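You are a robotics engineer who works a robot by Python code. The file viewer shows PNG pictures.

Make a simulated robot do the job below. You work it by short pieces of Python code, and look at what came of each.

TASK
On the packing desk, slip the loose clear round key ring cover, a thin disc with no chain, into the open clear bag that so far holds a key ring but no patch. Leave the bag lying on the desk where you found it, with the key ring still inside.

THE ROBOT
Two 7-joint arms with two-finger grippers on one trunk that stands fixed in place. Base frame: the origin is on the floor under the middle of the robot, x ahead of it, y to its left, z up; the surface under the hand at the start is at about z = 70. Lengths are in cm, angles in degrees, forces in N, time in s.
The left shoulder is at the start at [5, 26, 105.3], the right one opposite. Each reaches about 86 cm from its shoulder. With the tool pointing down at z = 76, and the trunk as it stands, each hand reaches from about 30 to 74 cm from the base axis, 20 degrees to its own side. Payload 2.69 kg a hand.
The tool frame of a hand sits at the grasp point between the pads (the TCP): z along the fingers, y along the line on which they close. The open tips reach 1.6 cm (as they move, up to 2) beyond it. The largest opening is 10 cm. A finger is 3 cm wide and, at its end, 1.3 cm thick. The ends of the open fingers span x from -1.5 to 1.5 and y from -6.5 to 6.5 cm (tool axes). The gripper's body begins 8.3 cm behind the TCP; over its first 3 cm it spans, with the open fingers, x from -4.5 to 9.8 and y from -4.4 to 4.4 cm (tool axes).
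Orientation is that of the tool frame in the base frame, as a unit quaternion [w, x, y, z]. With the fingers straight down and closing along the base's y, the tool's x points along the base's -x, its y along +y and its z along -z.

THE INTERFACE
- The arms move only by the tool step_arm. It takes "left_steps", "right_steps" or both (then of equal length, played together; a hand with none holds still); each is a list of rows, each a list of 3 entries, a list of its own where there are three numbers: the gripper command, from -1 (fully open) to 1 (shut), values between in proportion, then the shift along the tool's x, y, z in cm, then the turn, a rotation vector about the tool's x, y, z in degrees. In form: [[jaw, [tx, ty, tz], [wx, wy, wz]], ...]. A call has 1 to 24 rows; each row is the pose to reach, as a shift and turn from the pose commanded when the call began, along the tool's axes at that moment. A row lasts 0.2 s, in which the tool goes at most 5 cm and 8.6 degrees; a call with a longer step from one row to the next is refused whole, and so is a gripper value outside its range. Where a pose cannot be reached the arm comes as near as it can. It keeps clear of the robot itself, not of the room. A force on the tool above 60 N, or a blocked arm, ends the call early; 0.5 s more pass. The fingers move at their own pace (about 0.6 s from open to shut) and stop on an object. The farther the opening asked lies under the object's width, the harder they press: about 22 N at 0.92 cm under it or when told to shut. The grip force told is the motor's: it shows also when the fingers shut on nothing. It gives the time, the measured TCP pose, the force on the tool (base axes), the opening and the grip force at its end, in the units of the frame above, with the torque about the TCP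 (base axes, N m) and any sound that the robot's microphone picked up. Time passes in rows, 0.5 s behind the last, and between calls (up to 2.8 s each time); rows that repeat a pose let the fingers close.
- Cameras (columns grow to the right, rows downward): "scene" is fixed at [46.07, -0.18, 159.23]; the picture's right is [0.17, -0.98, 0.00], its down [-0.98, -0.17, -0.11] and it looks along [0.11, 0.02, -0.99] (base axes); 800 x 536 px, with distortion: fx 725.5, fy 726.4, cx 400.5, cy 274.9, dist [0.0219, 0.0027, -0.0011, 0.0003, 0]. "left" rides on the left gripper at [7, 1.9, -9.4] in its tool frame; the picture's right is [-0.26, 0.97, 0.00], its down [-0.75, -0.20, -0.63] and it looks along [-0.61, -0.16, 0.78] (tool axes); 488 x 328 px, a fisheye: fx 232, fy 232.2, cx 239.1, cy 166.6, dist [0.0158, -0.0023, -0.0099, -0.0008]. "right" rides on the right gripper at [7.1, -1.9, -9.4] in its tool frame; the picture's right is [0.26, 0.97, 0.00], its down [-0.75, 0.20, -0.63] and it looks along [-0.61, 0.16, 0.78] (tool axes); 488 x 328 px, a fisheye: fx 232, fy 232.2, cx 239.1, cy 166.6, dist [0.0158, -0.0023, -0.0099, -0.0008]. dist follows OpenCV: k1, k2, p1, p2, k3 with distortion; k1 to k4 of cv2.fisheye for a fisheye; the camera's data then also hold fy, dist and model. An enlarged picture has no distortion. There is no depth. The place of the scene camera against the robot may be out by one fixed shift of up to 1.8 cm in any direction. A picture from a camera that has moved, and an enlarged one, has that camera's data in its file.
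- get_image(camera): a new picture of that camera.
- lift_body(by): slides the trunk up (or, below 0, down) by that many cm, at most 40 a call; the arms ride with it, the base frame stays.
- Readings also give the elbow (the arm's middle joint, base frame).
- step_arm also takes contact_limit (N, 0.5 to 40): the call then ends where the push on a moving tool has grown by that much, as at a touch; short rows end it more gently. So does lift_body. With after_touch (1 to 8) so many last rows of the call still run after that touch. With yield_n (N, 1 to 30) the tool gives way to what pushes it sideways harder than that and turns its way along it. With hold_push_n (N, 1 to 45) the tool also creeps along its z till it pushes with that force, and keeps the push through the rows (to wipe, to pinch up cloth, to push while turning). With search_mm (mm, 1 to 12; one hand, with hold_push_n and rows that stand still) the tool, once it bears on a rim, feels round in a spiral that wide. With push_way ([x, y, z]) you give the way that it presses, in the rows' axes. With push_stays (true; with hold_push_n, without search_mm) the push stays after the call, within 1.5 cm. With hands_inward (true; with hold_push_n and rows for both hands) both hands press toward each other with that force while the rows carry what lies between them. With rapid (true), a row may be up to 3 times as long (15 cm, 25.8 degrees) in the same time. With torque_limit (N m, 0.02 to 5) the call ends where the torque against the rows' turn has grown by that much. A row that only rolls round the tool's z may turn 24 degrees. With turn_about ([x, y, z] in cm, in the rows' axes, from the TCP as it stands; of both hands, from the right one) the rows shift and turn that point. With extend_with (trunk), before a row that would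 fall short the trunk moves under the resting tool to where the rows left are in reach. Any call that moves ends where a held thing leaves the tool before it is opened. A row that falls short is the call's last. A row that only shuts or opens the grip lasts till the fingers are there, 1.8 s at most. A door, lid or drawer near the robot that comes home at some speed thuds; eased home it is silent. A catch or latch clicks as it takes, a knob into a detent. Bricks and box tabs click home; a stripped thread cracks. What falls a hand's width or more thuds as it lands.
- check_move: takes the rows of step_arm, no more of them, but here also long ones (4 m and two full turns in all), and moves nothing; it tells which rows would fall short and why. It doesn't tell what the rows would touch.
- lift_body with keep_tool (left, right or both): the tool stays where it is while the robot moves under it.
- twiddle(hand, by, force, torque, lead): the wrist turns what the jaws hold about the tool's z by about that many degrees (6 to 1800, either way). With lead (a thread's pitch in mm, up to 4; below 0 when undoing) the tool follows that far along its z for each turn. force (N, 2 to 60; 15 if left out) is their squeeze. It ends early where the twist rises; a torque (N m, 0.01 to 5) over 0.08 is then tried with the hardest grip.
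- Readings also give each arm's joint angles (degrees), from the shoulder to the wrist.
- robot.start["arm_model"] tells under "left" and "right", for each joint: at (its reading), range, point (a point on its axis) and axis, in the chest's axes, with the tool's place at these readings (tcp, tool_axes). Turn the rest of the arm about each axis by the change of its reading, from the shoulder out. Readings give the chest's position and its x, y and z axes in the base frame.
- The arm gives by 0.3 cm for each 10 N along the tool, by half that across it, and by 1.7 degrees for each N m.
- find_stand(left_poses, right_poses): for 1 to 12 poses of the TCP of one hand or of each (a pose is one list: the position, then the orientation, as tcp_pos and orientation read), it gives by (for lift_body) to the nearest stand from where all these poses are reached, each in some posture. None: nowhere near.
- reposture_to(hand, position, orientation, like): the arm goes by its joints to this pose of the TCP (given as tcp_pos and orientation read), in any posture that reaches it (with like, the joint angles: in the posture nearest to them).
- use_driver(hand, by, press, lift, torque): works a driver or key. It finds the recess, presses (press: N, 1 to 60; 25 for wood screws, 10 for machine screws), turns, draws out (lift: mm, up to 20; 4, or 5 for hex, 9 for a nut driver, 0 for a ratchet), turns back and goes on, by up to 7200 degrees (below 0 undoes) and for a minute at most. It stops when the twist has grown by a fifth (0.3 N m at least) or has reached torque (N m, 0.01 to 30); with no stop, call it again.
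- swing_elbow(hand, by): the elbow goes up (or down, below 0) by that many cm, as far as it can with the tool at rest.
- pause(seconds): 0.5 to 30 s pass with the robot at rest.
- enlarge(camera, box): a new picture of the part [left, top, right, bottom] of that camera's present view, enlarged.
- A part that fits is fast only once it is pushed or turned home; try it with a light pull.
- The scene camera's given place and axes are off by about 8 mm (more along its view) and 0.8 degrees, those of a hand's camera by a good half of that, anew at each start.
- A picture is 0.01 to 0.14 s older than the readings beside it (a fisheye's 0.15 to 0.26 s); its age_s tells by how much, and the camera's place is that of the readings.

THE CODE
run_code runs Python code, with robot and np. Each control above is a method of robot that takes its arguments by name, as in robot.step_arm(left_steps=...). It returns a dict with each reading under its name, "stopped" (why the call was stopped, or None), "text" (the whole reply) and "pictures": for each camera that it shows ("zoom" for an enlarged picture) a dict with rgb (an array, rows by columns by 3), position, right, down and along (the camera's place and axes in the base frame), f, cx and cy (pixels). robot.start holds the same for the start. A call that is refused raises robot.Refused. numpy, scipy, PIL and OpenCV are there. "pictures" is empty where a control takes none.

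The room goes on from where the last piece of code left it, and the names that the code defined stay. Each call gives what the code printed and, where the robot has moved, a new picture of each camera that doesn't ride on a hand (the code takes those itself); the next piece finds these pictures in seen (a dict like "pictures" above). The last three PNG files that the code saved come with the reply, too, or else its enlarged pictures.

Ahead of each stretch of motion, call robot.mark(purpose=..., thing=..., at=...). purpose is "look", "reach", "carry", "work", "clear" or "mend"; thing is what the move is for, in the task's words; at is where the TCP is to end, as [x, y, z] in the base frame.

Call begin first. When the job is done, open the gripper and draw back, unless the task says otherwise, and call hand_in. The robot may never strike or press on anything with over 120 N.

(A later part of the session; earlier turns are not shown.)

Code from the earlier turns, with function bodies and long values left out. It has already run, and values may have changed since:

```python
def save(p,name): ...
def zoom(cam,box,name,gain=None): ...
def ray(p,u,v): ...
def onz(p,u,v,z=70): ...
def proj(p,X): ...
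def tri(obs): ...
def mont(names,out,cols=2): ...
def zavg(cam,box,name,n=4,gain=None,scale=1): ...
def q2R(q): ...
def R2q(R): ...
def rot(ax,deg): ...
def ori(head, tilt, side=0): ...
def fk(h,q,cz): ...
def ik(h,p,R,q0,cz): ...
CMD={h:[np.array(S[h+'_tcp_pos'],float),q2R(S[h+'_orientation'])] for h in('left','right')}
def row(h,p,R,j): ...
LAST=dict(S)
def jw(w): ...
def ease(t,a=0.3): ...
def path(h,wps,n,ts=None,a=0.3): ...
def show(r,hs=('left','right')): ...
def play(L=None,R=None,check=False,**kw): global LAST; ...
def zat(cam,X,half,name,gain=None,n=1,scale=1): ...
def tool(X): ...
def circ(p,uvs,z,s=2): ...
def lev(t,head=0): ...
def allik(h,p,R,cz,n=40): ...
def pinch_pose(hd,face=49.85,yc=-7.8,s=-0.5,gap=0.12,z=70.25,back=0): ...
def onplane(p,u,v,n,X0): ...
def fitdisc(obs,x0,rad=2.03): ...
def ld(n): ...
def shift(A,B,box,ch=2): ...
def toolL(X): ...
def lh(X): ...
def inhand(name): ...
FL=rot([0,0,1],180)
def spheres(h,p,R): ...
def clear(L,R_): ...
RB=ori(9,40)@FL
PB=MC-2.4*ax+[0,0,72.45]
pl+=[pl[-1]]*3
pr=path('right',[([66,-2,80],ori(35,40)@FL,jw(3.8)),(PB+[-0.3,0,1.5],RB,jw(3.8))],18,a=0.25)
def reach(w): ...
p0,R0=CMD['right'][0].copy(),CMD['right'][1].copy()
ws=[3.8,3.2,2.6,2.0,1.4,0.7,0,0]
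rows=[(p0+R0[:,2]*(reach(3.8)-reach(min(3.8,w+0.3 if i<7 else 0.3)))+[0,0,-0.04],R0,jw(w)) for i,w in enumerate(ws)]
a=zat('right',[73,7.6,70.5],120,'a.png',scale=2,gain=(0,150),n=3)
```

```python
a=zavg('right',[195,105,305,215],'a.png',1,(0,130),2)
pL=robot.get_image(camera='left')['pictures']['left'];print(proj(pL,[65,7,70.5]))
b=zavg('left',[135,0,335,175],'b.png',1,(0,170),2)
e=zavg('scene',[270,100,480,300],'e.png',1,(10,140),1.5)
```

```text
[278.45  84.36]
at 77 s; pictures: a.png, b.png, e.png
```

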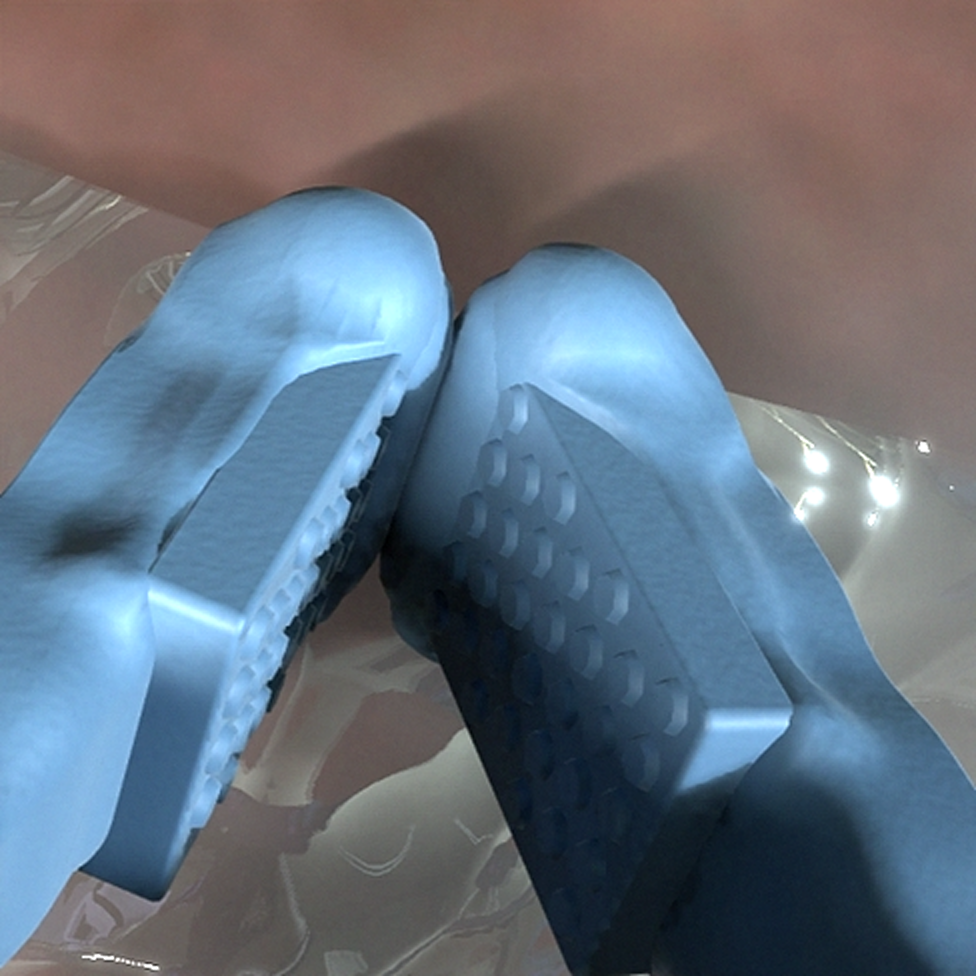

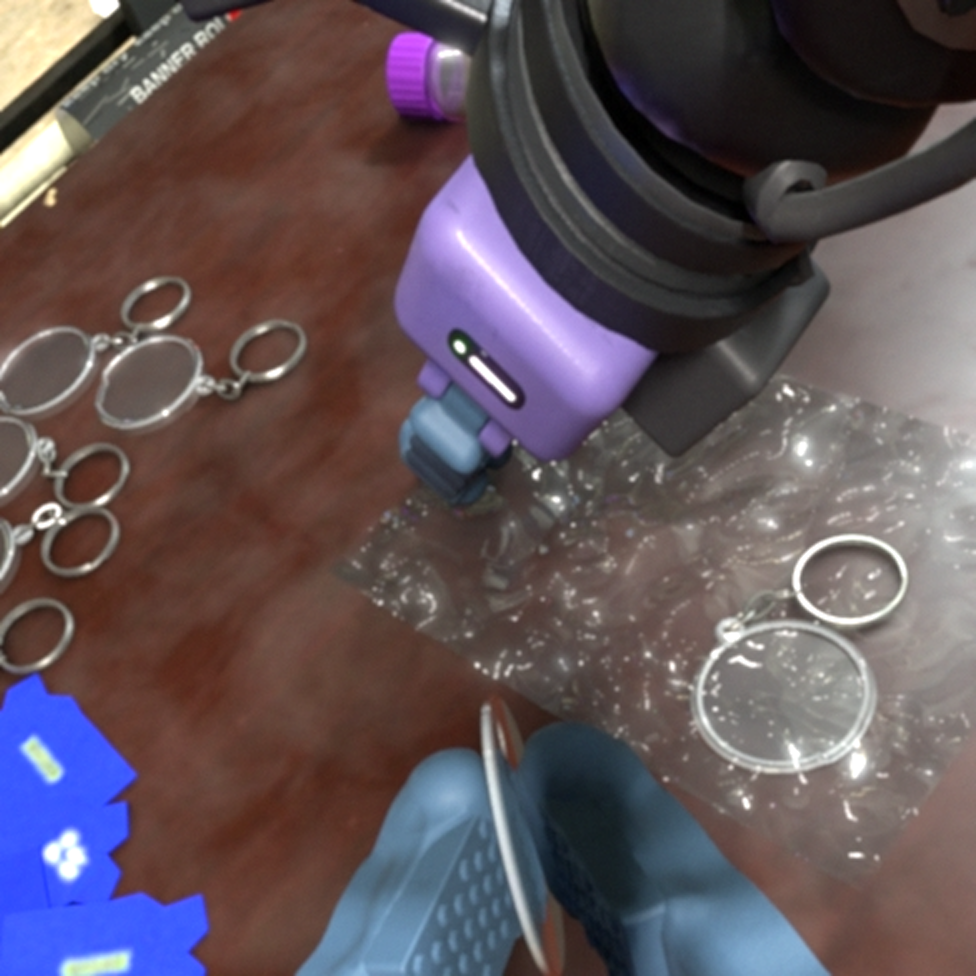

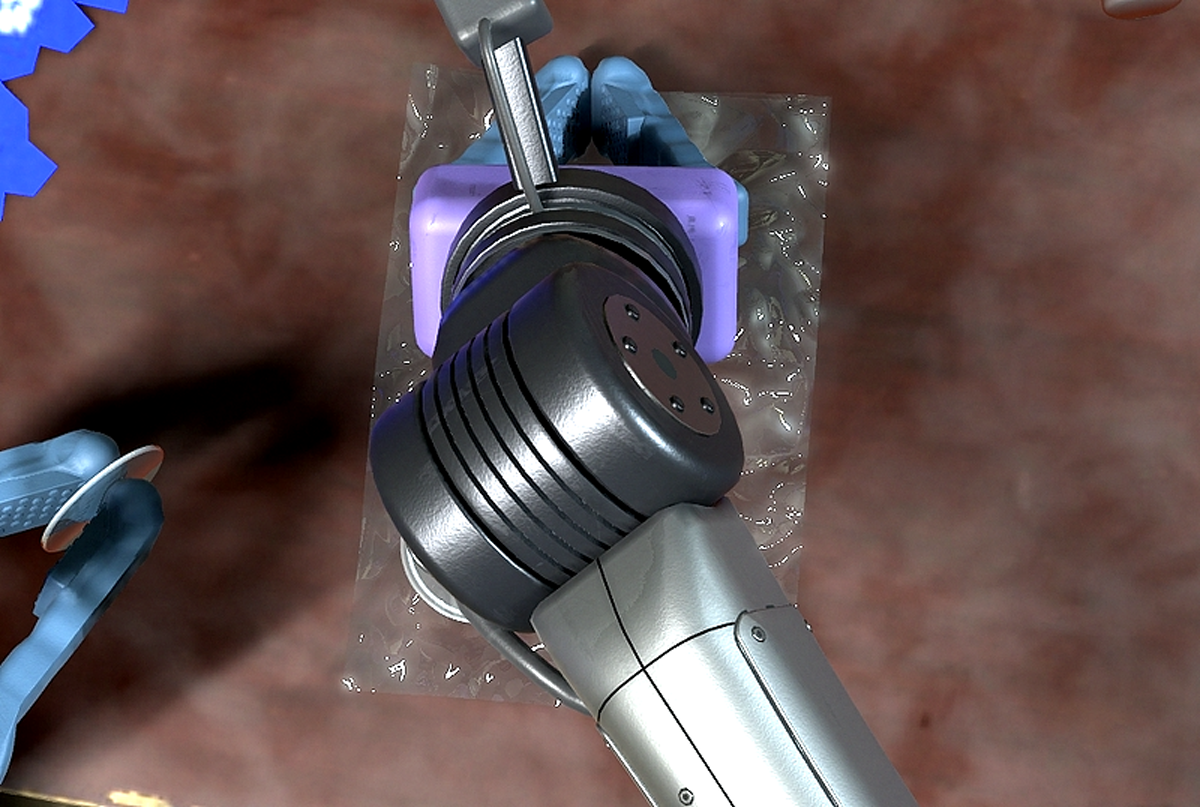

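```python
def down(h='right'): return [float(x) for x in CMD[h][1].T@np.array([0,0,-1.])]
robot.mark(purpose='mend',thing='open clear bag (top film at its mouth)',at=[72.7,7.2,72.3])
p0=CMD['right'][0].copy();RB=ori(6,41)@FL;PT=np.array([72.65,7.15,72.35])
rows=[(p0+[0,0,0.5],RB,1),(p0+[-0.1,-0.1,1.2],RB,jw(1.5)),(PT+[0,0.2,1.2],RB,jw(5)),(PT+[0,0,1.1],RB,jw(7.5)),(PT+[0,0,0.8],RB,jw(7.5)),(PT+[0,0,0.4],RB,jw(7.5)),(PT+[0,0,0.05],RB,jw(7.5))]
if play(R=rows,check=True).startswith('every'):
    r=play(R=rows)
    p0,R0=CMD['right'][0].copy(),CMD['right'][1].copy()
    robot.mark(purpose='work',thing='open clear bag (top film at its mouth)',at=[72.7,7.2,72.3])
    r=play(R=[(p0,R0,jw(w)) for w in (7.5,7.5,7.5,7.5,6.8,6.1,5.4,4.7)],hold_push_n=6,push_way=down())
    a=zavg('right',[105,20,375,290],'a.png',1,(0,150),2)
    b=zavg('left',[135,0,335,175],'b.png',1,(0,170),2)
    e=zavg('scene',[290,90,460,205],'e.png',1,(10,140),1.5)
```

```text
every row is in reach
t 78.5 stopped None
right [72.49, 7.16, 72.37] cmd [72.65  7.15 72.4 ] dR [-0.09 -0.16 -0.16] F [0.4, -0.2, -0.3] T [0.0, -0.02, 0.02] w 7.54 gf 0.0 q [75.4, -14.9, -78.1, 31.5, -141.0, 56.2, 50.1]
  > right joints allow a turn about the tool's z of: [130.0, -230.0]
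t 81.3 stopped None
right [72.55, 7.39, 72.2] cmd [72.55  7.39 72.2 ] dR [0. 0. 0.] F [-0.3, 0.0, 5.3] T [0.01, -0.04, -0.01] w 4.64 gf 0.4 q [75.4, -15.3, -78.1, 30.8, -141.0, 55.8, 50.0]
  > right joints allow a turn about the tool's z of: [130.0, -230.0]
at 81 s; pictures: scene, a.png, b.png, e.png
```

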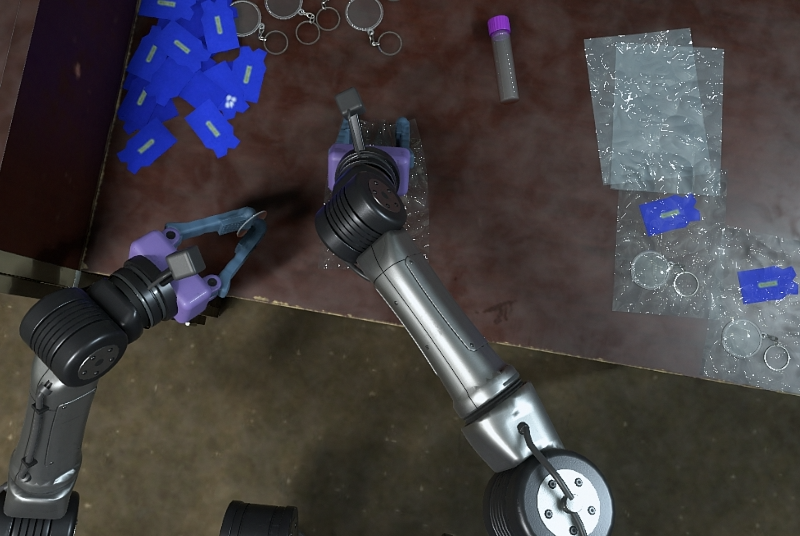

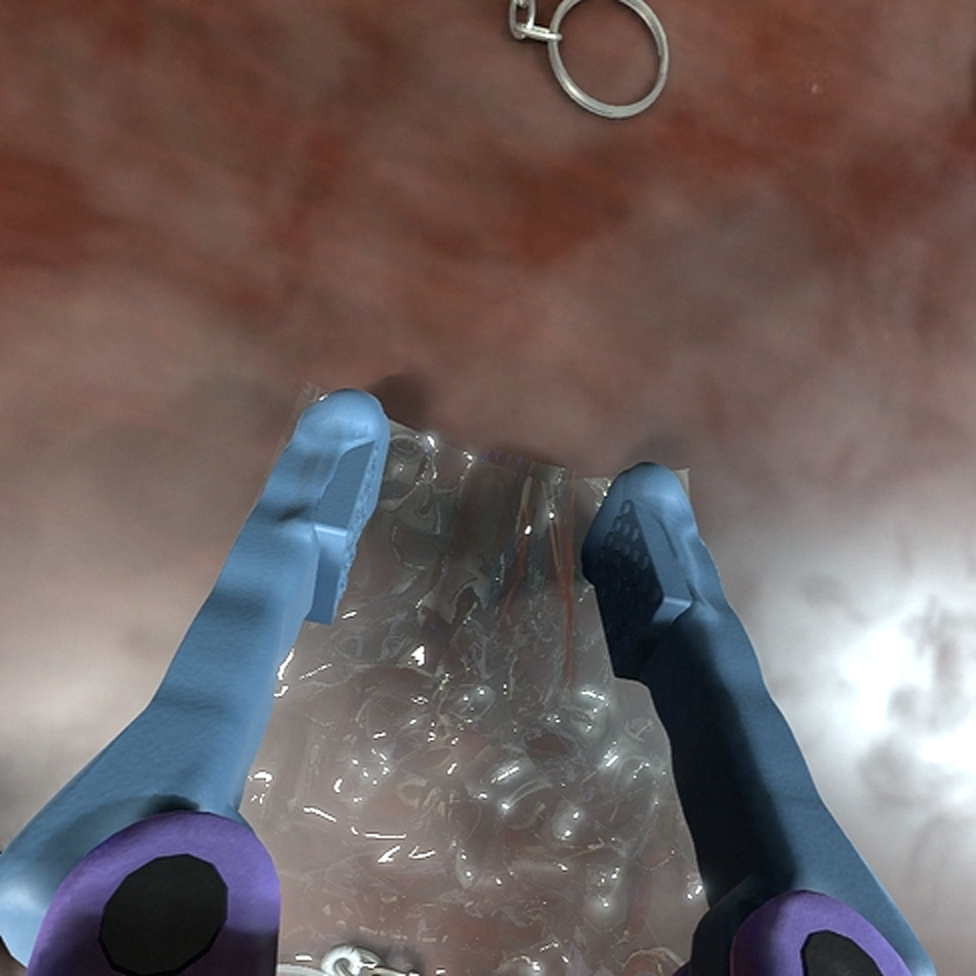

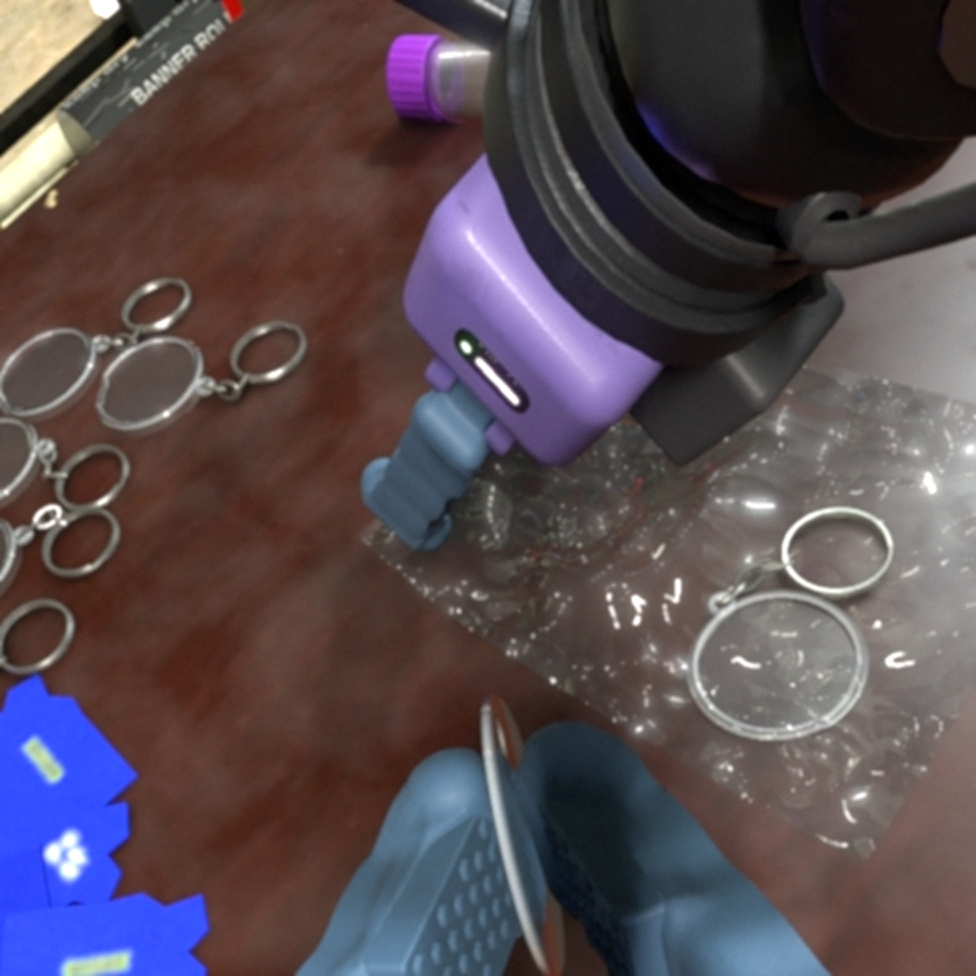

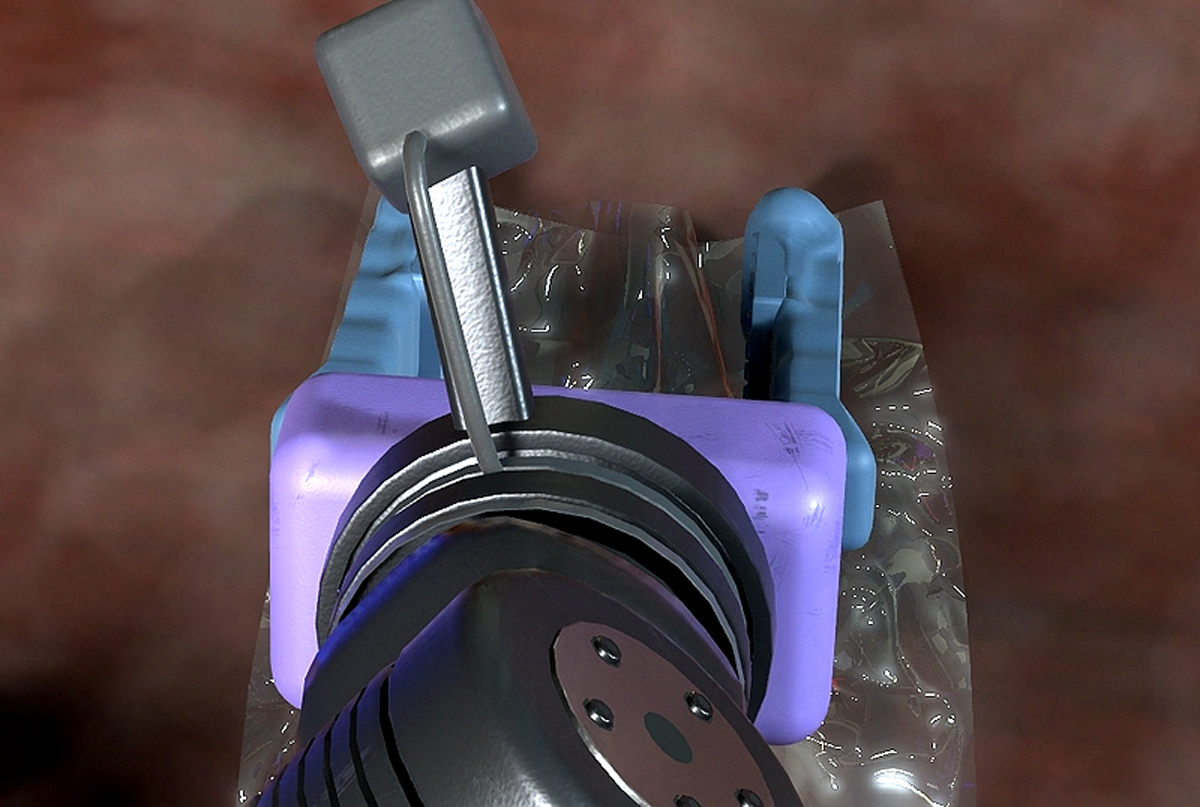

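```python
a=zavg('right',[200,105,300,205],'a.png',2,(10,100),2)
e=zavg('scene',[330,100,425,164],'e.png',2,(10,85),2)
b=zavg('left',[190,60,270,130],'b.png',1,(10,130),2)
```

```text
at 81 s; pictures: a.png, e.png, b.png
```

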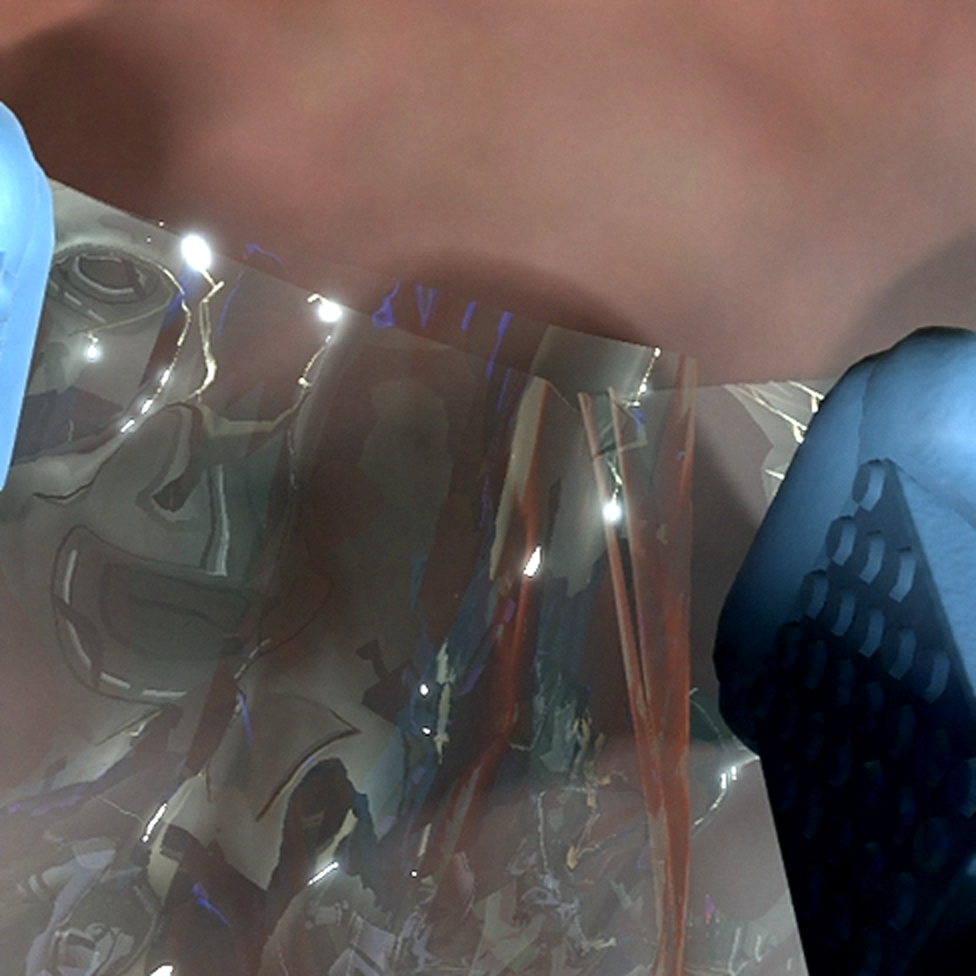

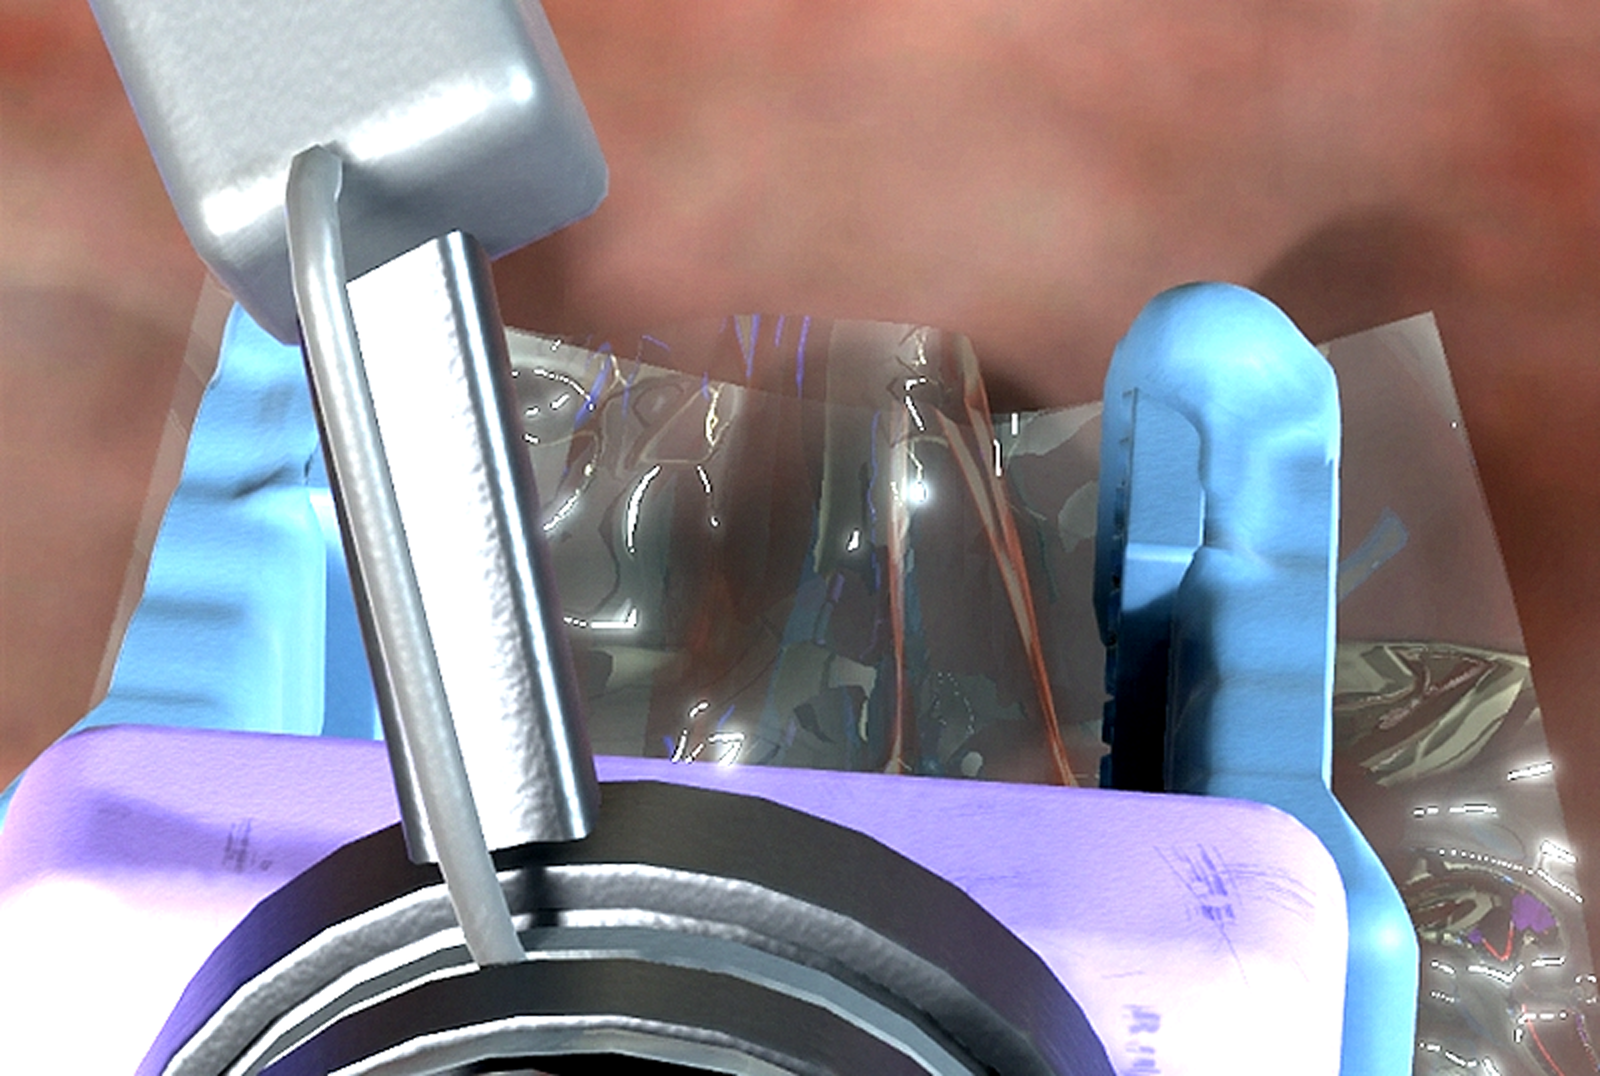

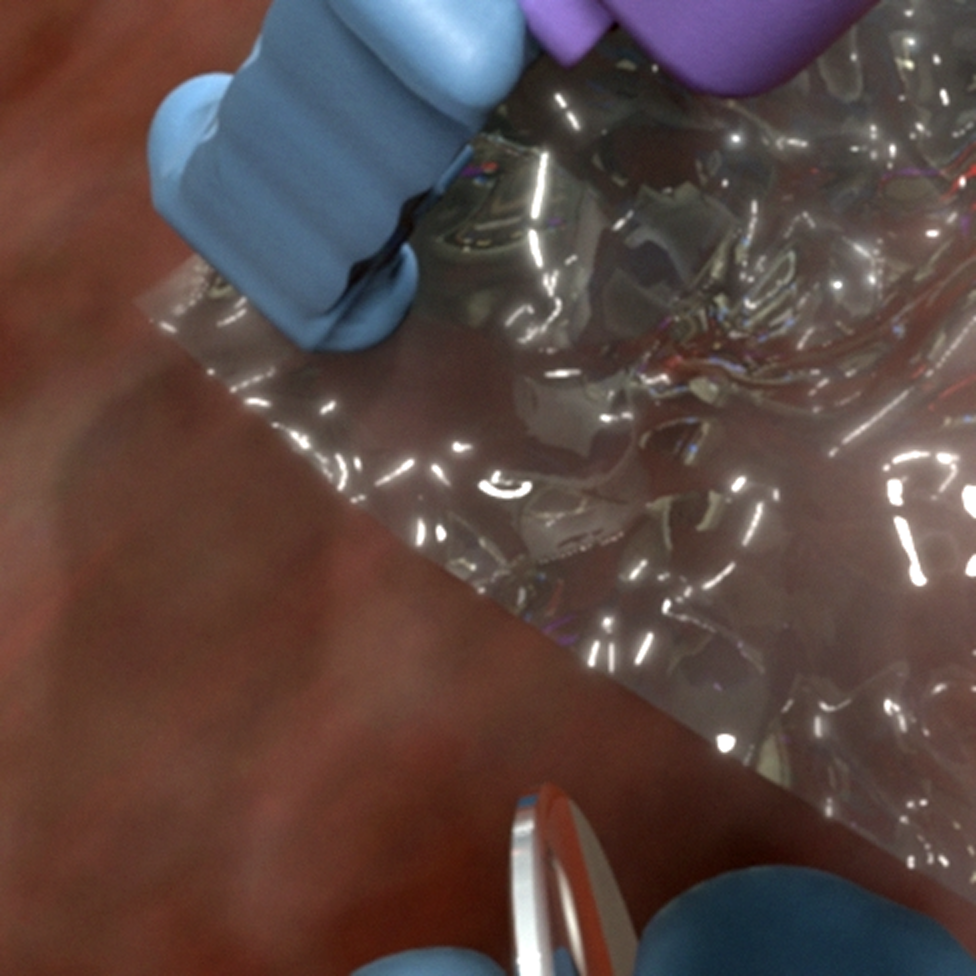

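```python
print(tri([(a,655/2,350/2),(e,918/2,328/2)]),tri([(a,695/2,358/2),(e,968/2,335/2)]),tri([(a,560/2,385/2),(e,915/2,405/2)]))
robot.mark(purpose='mend',thing='open clear bag (film at its mouth)',at=[72.5,7.3,73.3])
p0,R0=CMD['right'][0].copy(),CMD['right'][1].copy()
r=play(R=path('right',[(p0+[0,0,1.1],R0,jw(4.7))],5))
a=zavg('right',[105,20,375,290],'a.png',1,(0,150),2)
b=zavg('left',[135,0,335,175],'b.png',1,(0,170),2)
e=zavg('scene',[300,95,450,195],'e.png',1,(10,110),2)
```

```text
(array([73.65,  6.66, 74.76]), array([0.13, 0.13])) (array([73.8 ,  6.34, 74.29]), array([0.14, 0.14])) (array([73.62,  6.71, 73.22]), array([0.09, 0.09]))
t 82.5 stopped None
right [72.45, 7.16, 73.14] cmd [72.55  7.39 73.3 ] dR [-0.05  0.36 -0.25] F [-0.1, 0.0, -0.1] T [0.02, 0.02, 0.02] w 4.64 gf 0.1 q [76.0, -14.5, -77.9, 32.4, -140.6, 57.2, 50.1]
  > right joints allow a turn about the tool's z of: [130.0, -230.0]
at 83 s; pictures: scene, a.png, b.png, e.png
```

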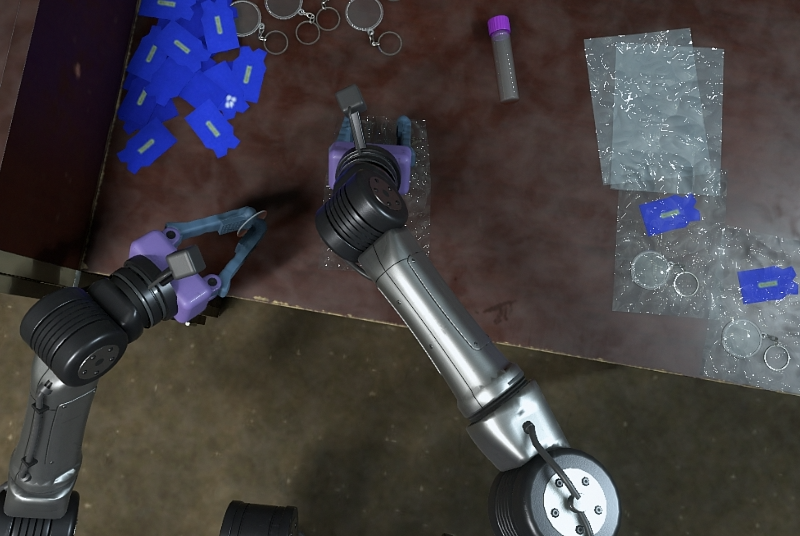

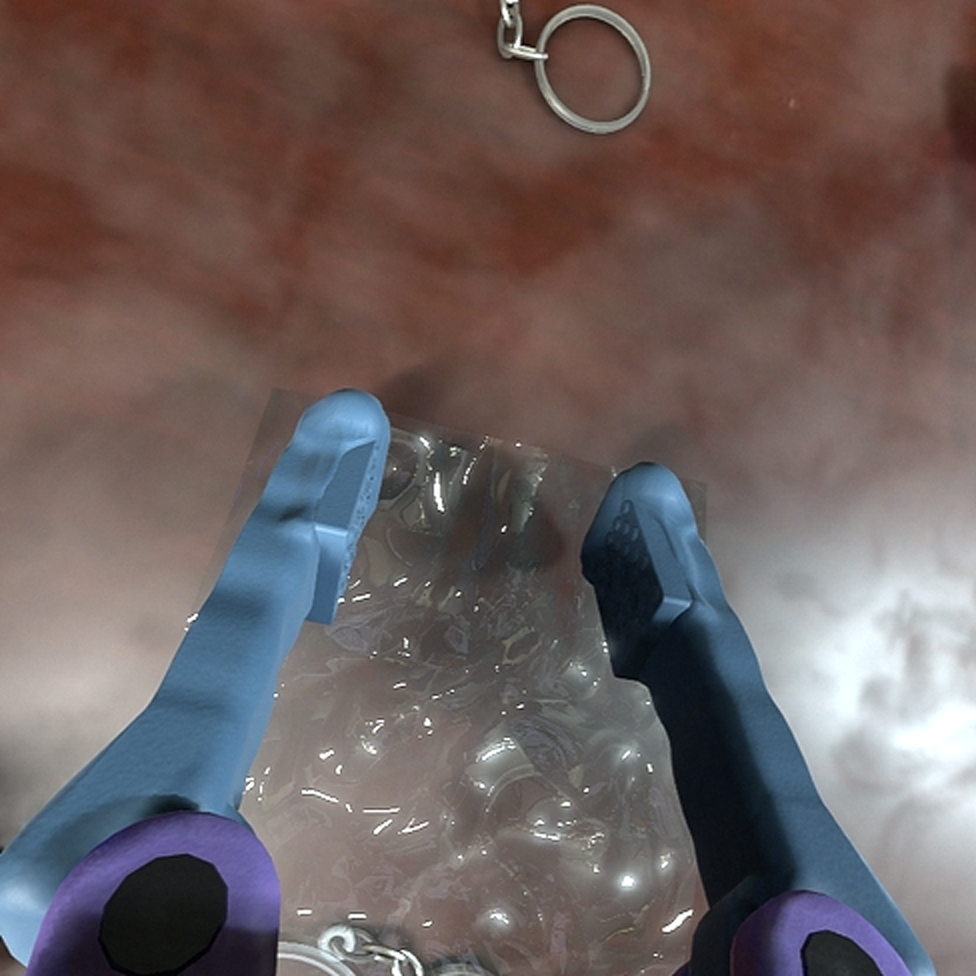

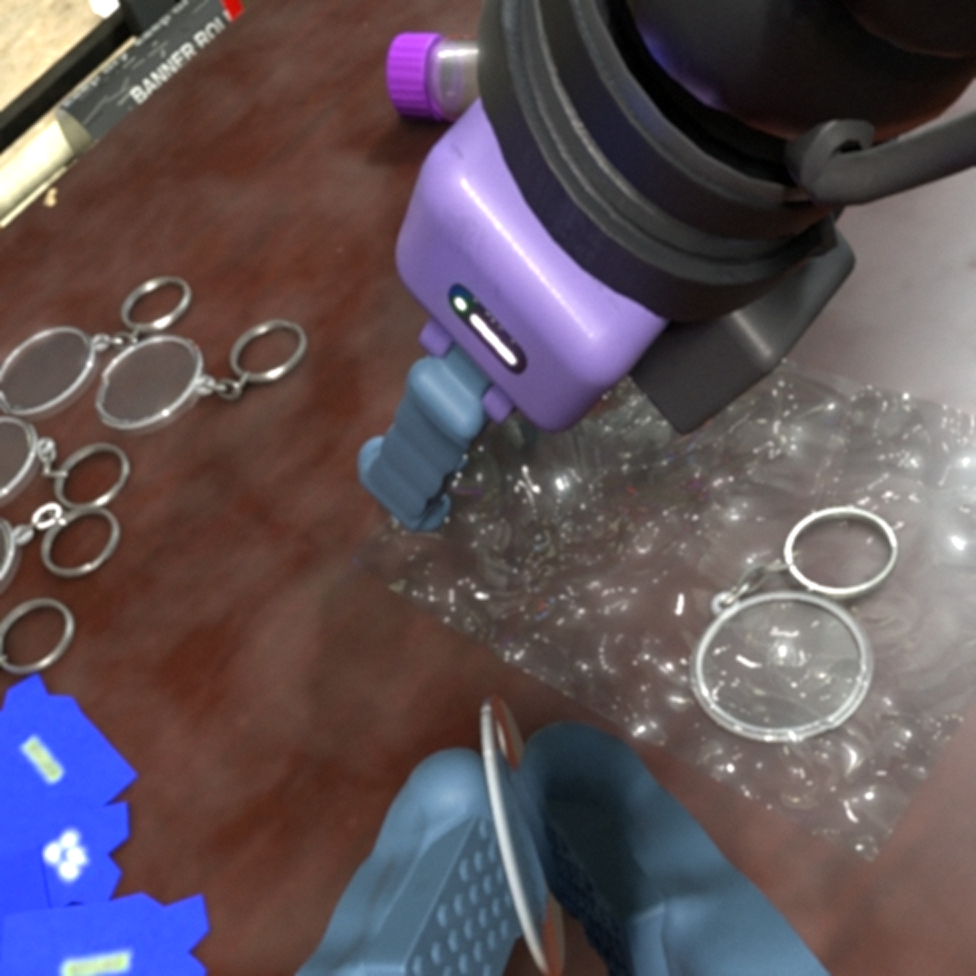

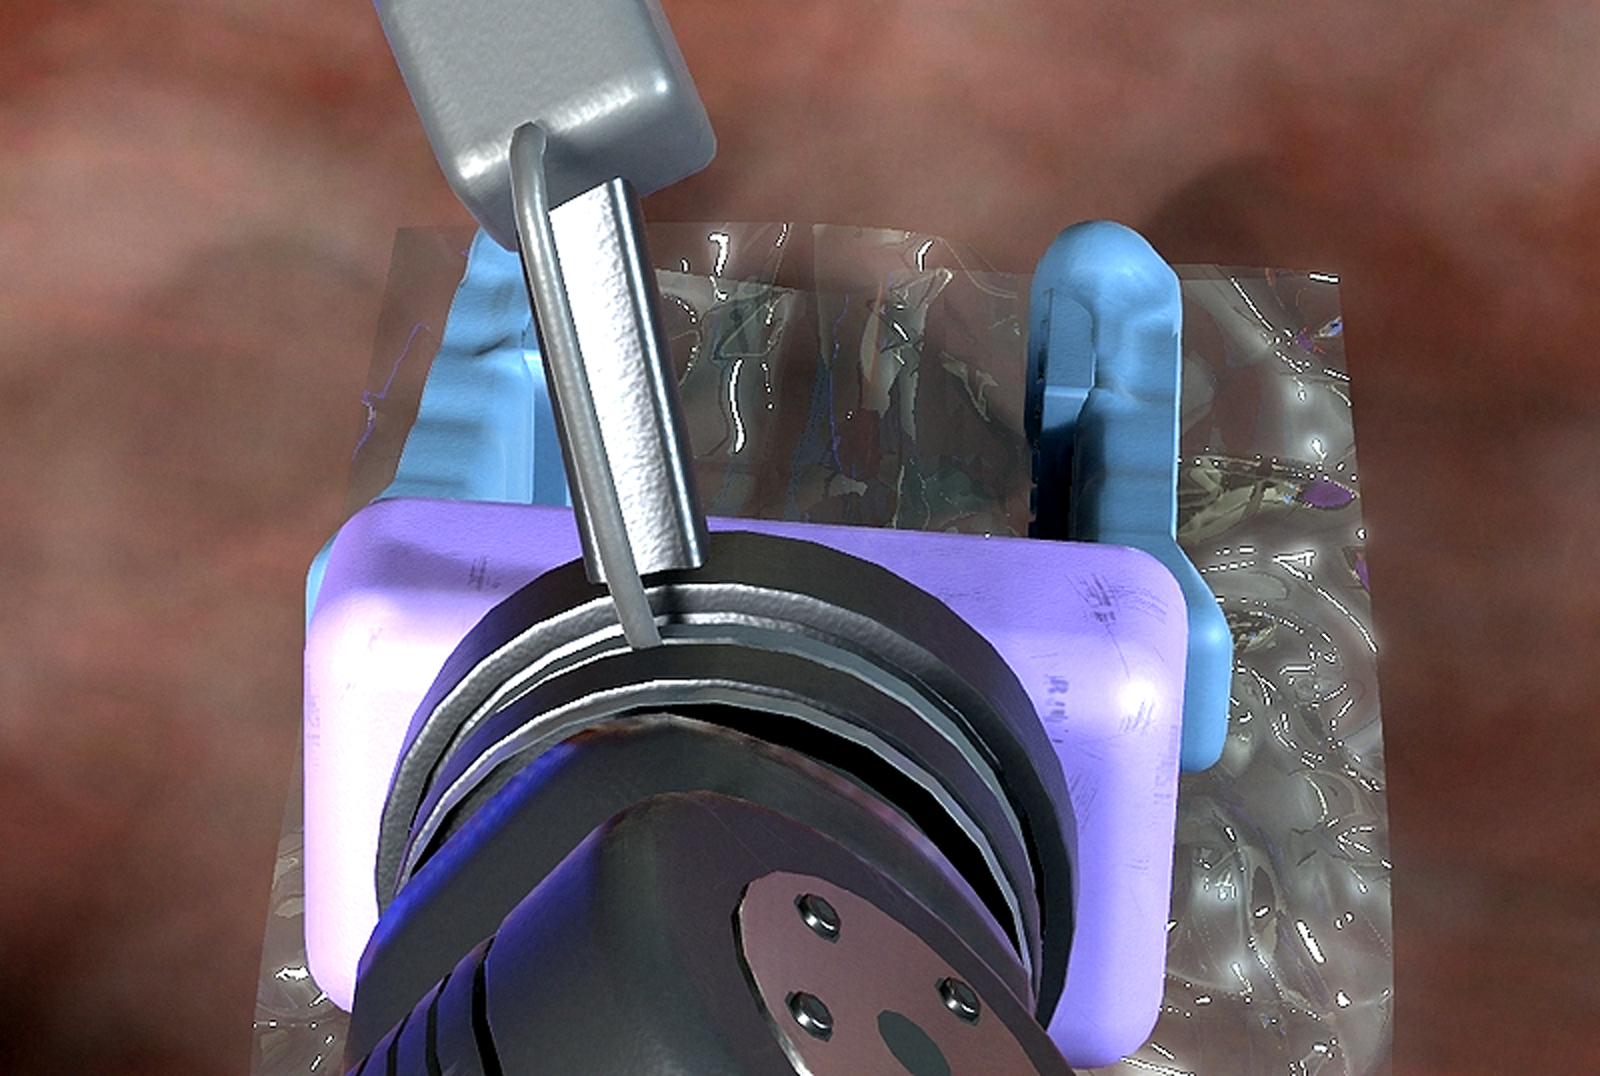

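```python
a2=zavg('right',[195,95,305,205],'a.png',3,(20,100),2)
e2=zavg('scene',[335,100,425,160],'e.png',3,(15,85),2)
b2=zavg('left',[185,55,275,135],'b.png',2,(10,130),2)
```

```text
at 83 s; pictures: a.png, e.png, b.png
```

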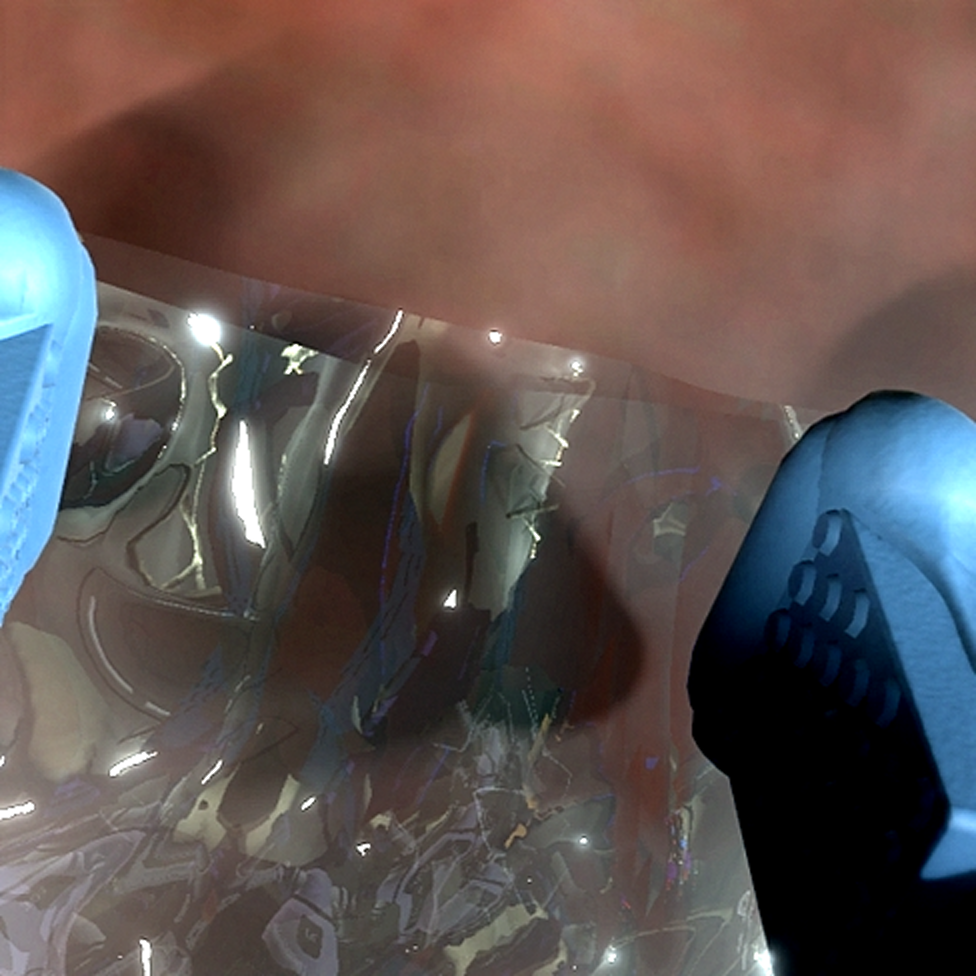

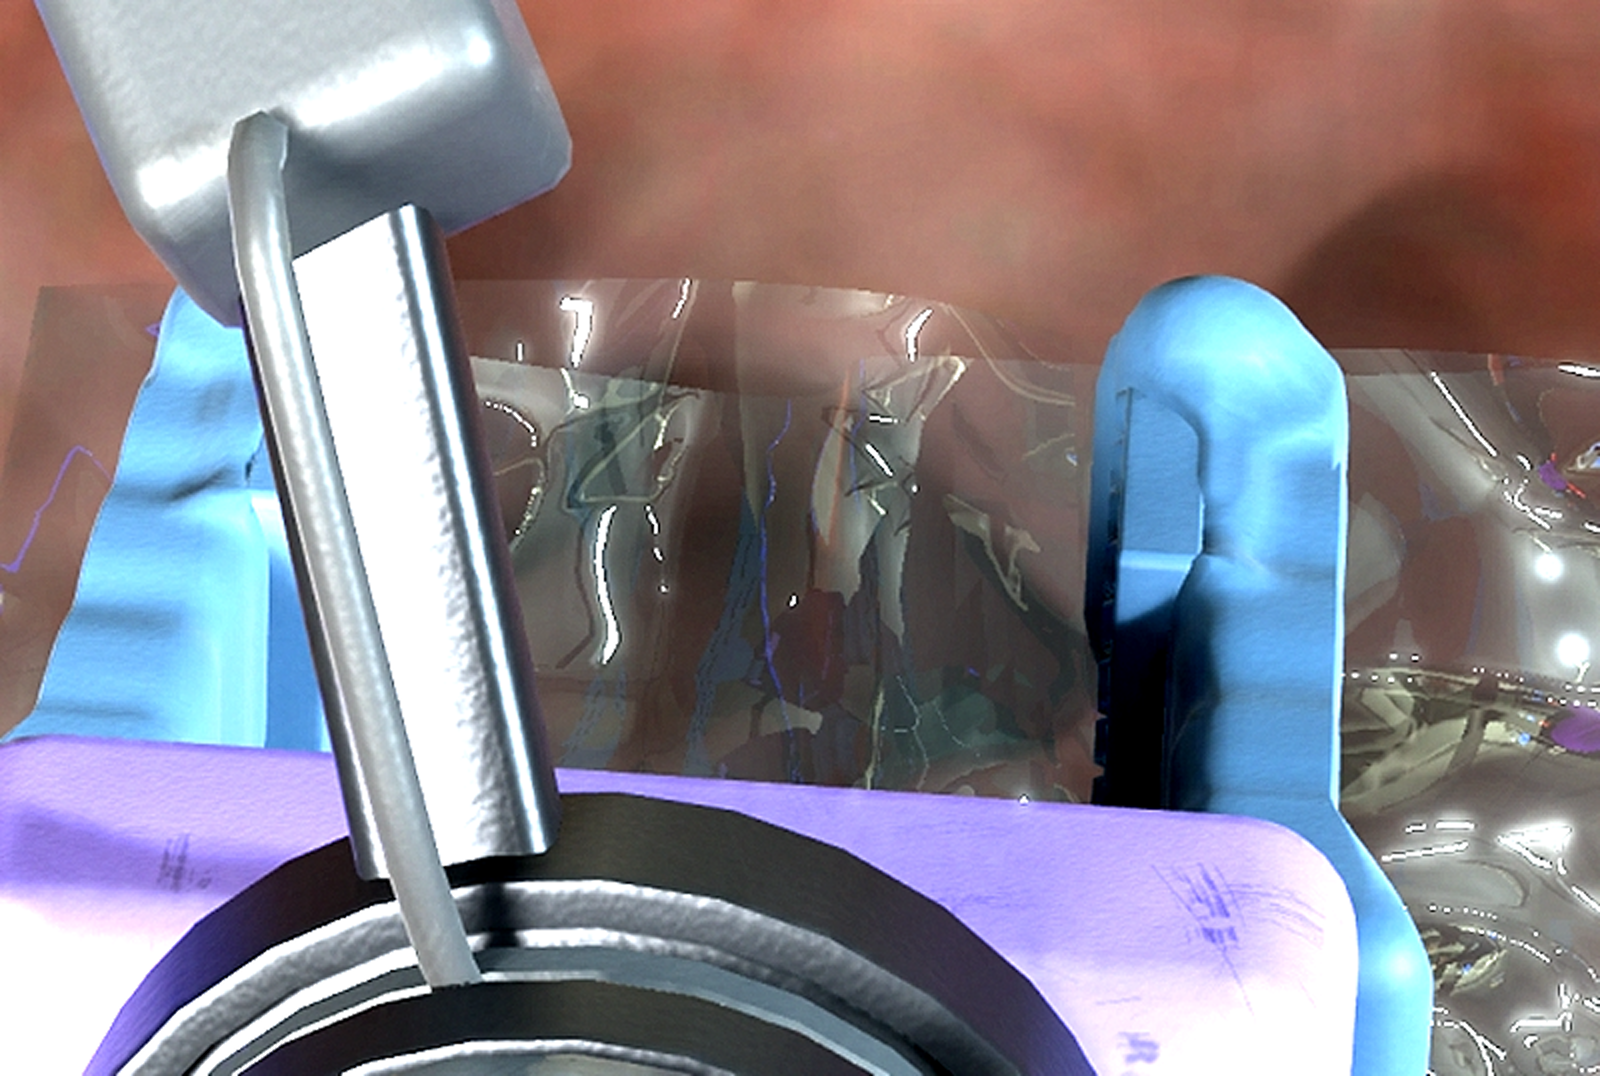

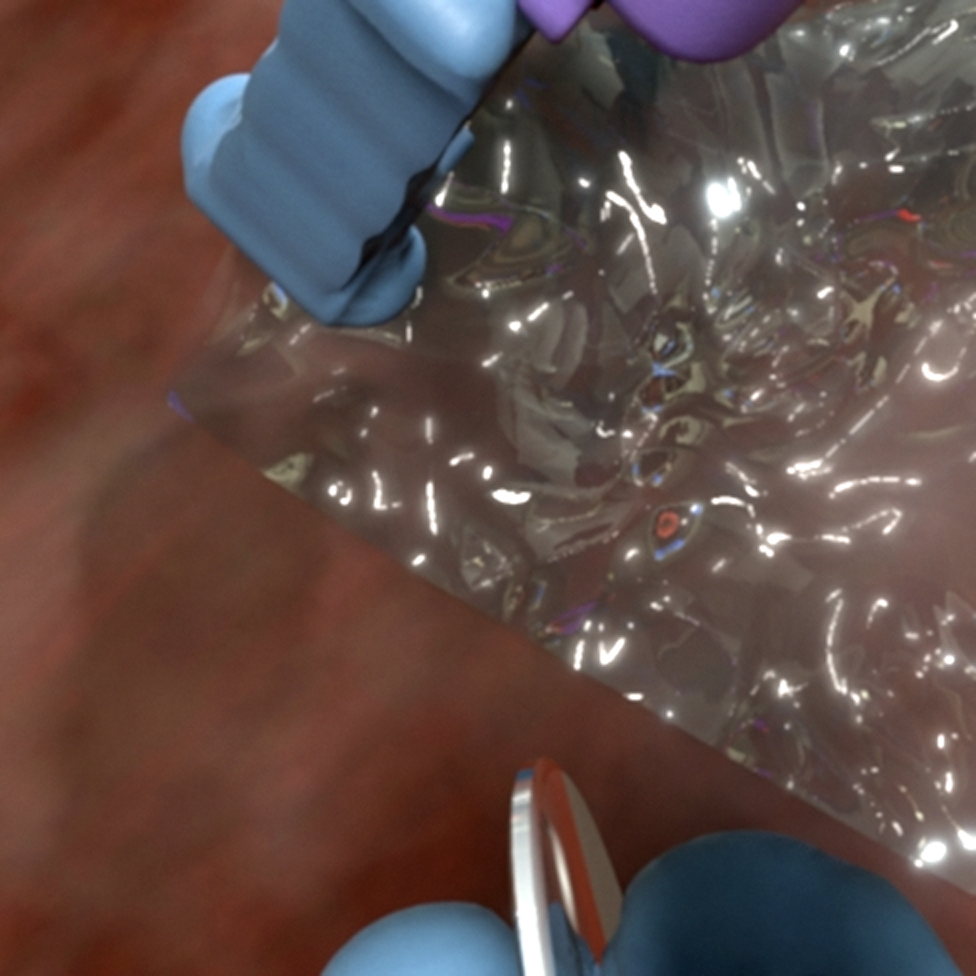

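```python
pT=np.array(LAST['right_tcp_pos']);RT=q2R(LAST['right_orientation'])
print('FL',tri([(a,275/2,389/2),(e,398/2,227/2),(b2,168/2,398/2)]),onz(a,275/2,389/2,70.4),onz(e,398/2,227/2,70.4),onz(b2,168/2,398/2,70.4))
print('FR',onz(a,706/2,484/2,70.4),onz(e,1339/2,273/2,70.4))
offs=((onz(e,398/2,227/2,70.4)-onz(a,275/2,389/2,70.4))+(onz(e,1339/2,273/2,70.4)-onz(a,706/2,484/2,70.4)))/2;print(offs)
def curve3(p1,pts1,p2,pts2,off=0,s1=2,s2=2,zr=(69,78)):
    pts2=np.array(pts2,float)/s2;out=[]
    for u,v in pts1:
        best=[]
        for zz in np.arange(zr[0],zr[1],0.05):
            X=onz(p1,u/s1,v/s1,zz)+off;q=proj(p2,X)
            best.append((abs(q[1]-np.interp(q[0],pts2[:,0],pts2[:,1])),X))
        er,X=min(best,key=lambda t:t[0]);out.append(np.r_[X,er])
    return np.array(out)
print('top',curve3(a2,[(90,236),(250,278),(402,311),(560,347),(640,366),(730,396),(810,411)],e2,[(40,287),(440,282),(690,278),(830,285),(920,298),(1040,334),(1110,340),(1340,350),(1600,365)],offs))
print('bot',curve3(a2,[(100,283),(230,324),(320,352),(420,378),(520,380),(590,386),(690,407)],e2,[(40,287),(470,356),(600,376),(700,390),(800,400),(862,385),(875,358),(960,358),(1100,368),(1350,376),(1600,372)],offs))
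for ua,ue in [((402,312),(688,281)),((577,365),(925,312)),((590,385),(962,362)),((255,540),(606,655)),((450,600),(795,600)),((440,520),(830,560))]:
    aa=dict(a2);aa['position']=a2['position']+offs
    print(tri([(aa,ua[0]/2,ua[1]/2),(e2,ue[0]/2,ue[1]/2)]))
print('pad corner',tri([(aa,845/2,511/2),(e2,1135/2,388/2)]),pT+RT@[0.9,2.4,0.5])
```

```text
FL (array([74.48, 12.58, 69.85]), array([0.27, 0.53, 0.27])) [74.21 12.24 70.4 ] [74.66 12.94 70.4 ] [73.7  12.59 70.4 ]
FR [75.43  1.74 70.4 ] [76.03  1.86 70.4 ]
[0.52 0.41 0.  ]
top [[74.87 10.1  71.3   0.07]
 [74.73  9.   72.3   0.13]
 [74.75  8.03 72.75  0.02]
 [74.89  6.97 72.65  0.13]
 [75.3   6.06 71.2   0.02]
 [75.3   5.36 71.25  0.16]
 [75.41  4.7  71.15  0.04]]
bot [[74.89  9.99 69.75  0.17]
 [74.91  8.95 69.75  0.2 ]
 [74.93  8.21 69.75  0.15]
 [74.94  7.42 70.    0.11]
 [74.93  6.87 71.15  0.17]
 [75.11  6.31 70.9   0.02]
 [75.24  5.48 70.75  0.09]]
(array([74.57,  8.12, 73.31]), array([0.05, 0.05]))
(array([75.06,  6.62, 71.78]), array([0.04, 0.04]))
(array([75.06,  6.34, 71.01]), array([0.03, 0.03]))
(array([73.23,  8.42, 69.24]), array([0.27, 0.27]))
(array([73.08,  7.07, 71.58]), array([0.15, 0.15]))
(array([73.82,  7.03, 70.14]), array([0.1, 0.1]))
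pad corner (array([74.36,  4.99, 73.17]), array([0., 0.])) [73.69  4.87 73.35]
at 83 s; pictures: none, as the robot has not moved
```

```python
robot.mark(purpose='work',thing='open clear bag (top film at its mouth)',at=[72.8,7.6,73.2])
p0,R0=CMD['right'][0].copy(),CMD['right'][1].copy()
r=play(R=path('right',[(p0+[0.2,0.4,0.15],R0,jw(2.0))],6,a=0.15))
a=zavg('right',[135,50,345,260],'a.png',2,(15,120),2)
b=zavg('left',[175,45,285,145],'b.png',1,(10,140),2)
e=zavg('scene',[315,95,440,180],'e.png',2,(15,90),2)
```

```text
t 103.6 stopped None
right [72.73, 7.67, 73.15] cmd [72.75  7.79 73.45] dR [-0.05  0.36 -0.25] F [-1.1, -0.4, 0.1] T [0.02, 0.01, -0.03] w 1.94 gf 0.1 q [76.5, -16.3, -77.6, 29.3, -140.1, 56.3, 49.1]
  > right joints allow a turn about the tool's z of: [130.0, -220.0]
at 104 s; pictures: scene, a.png, b.png, e.png
```

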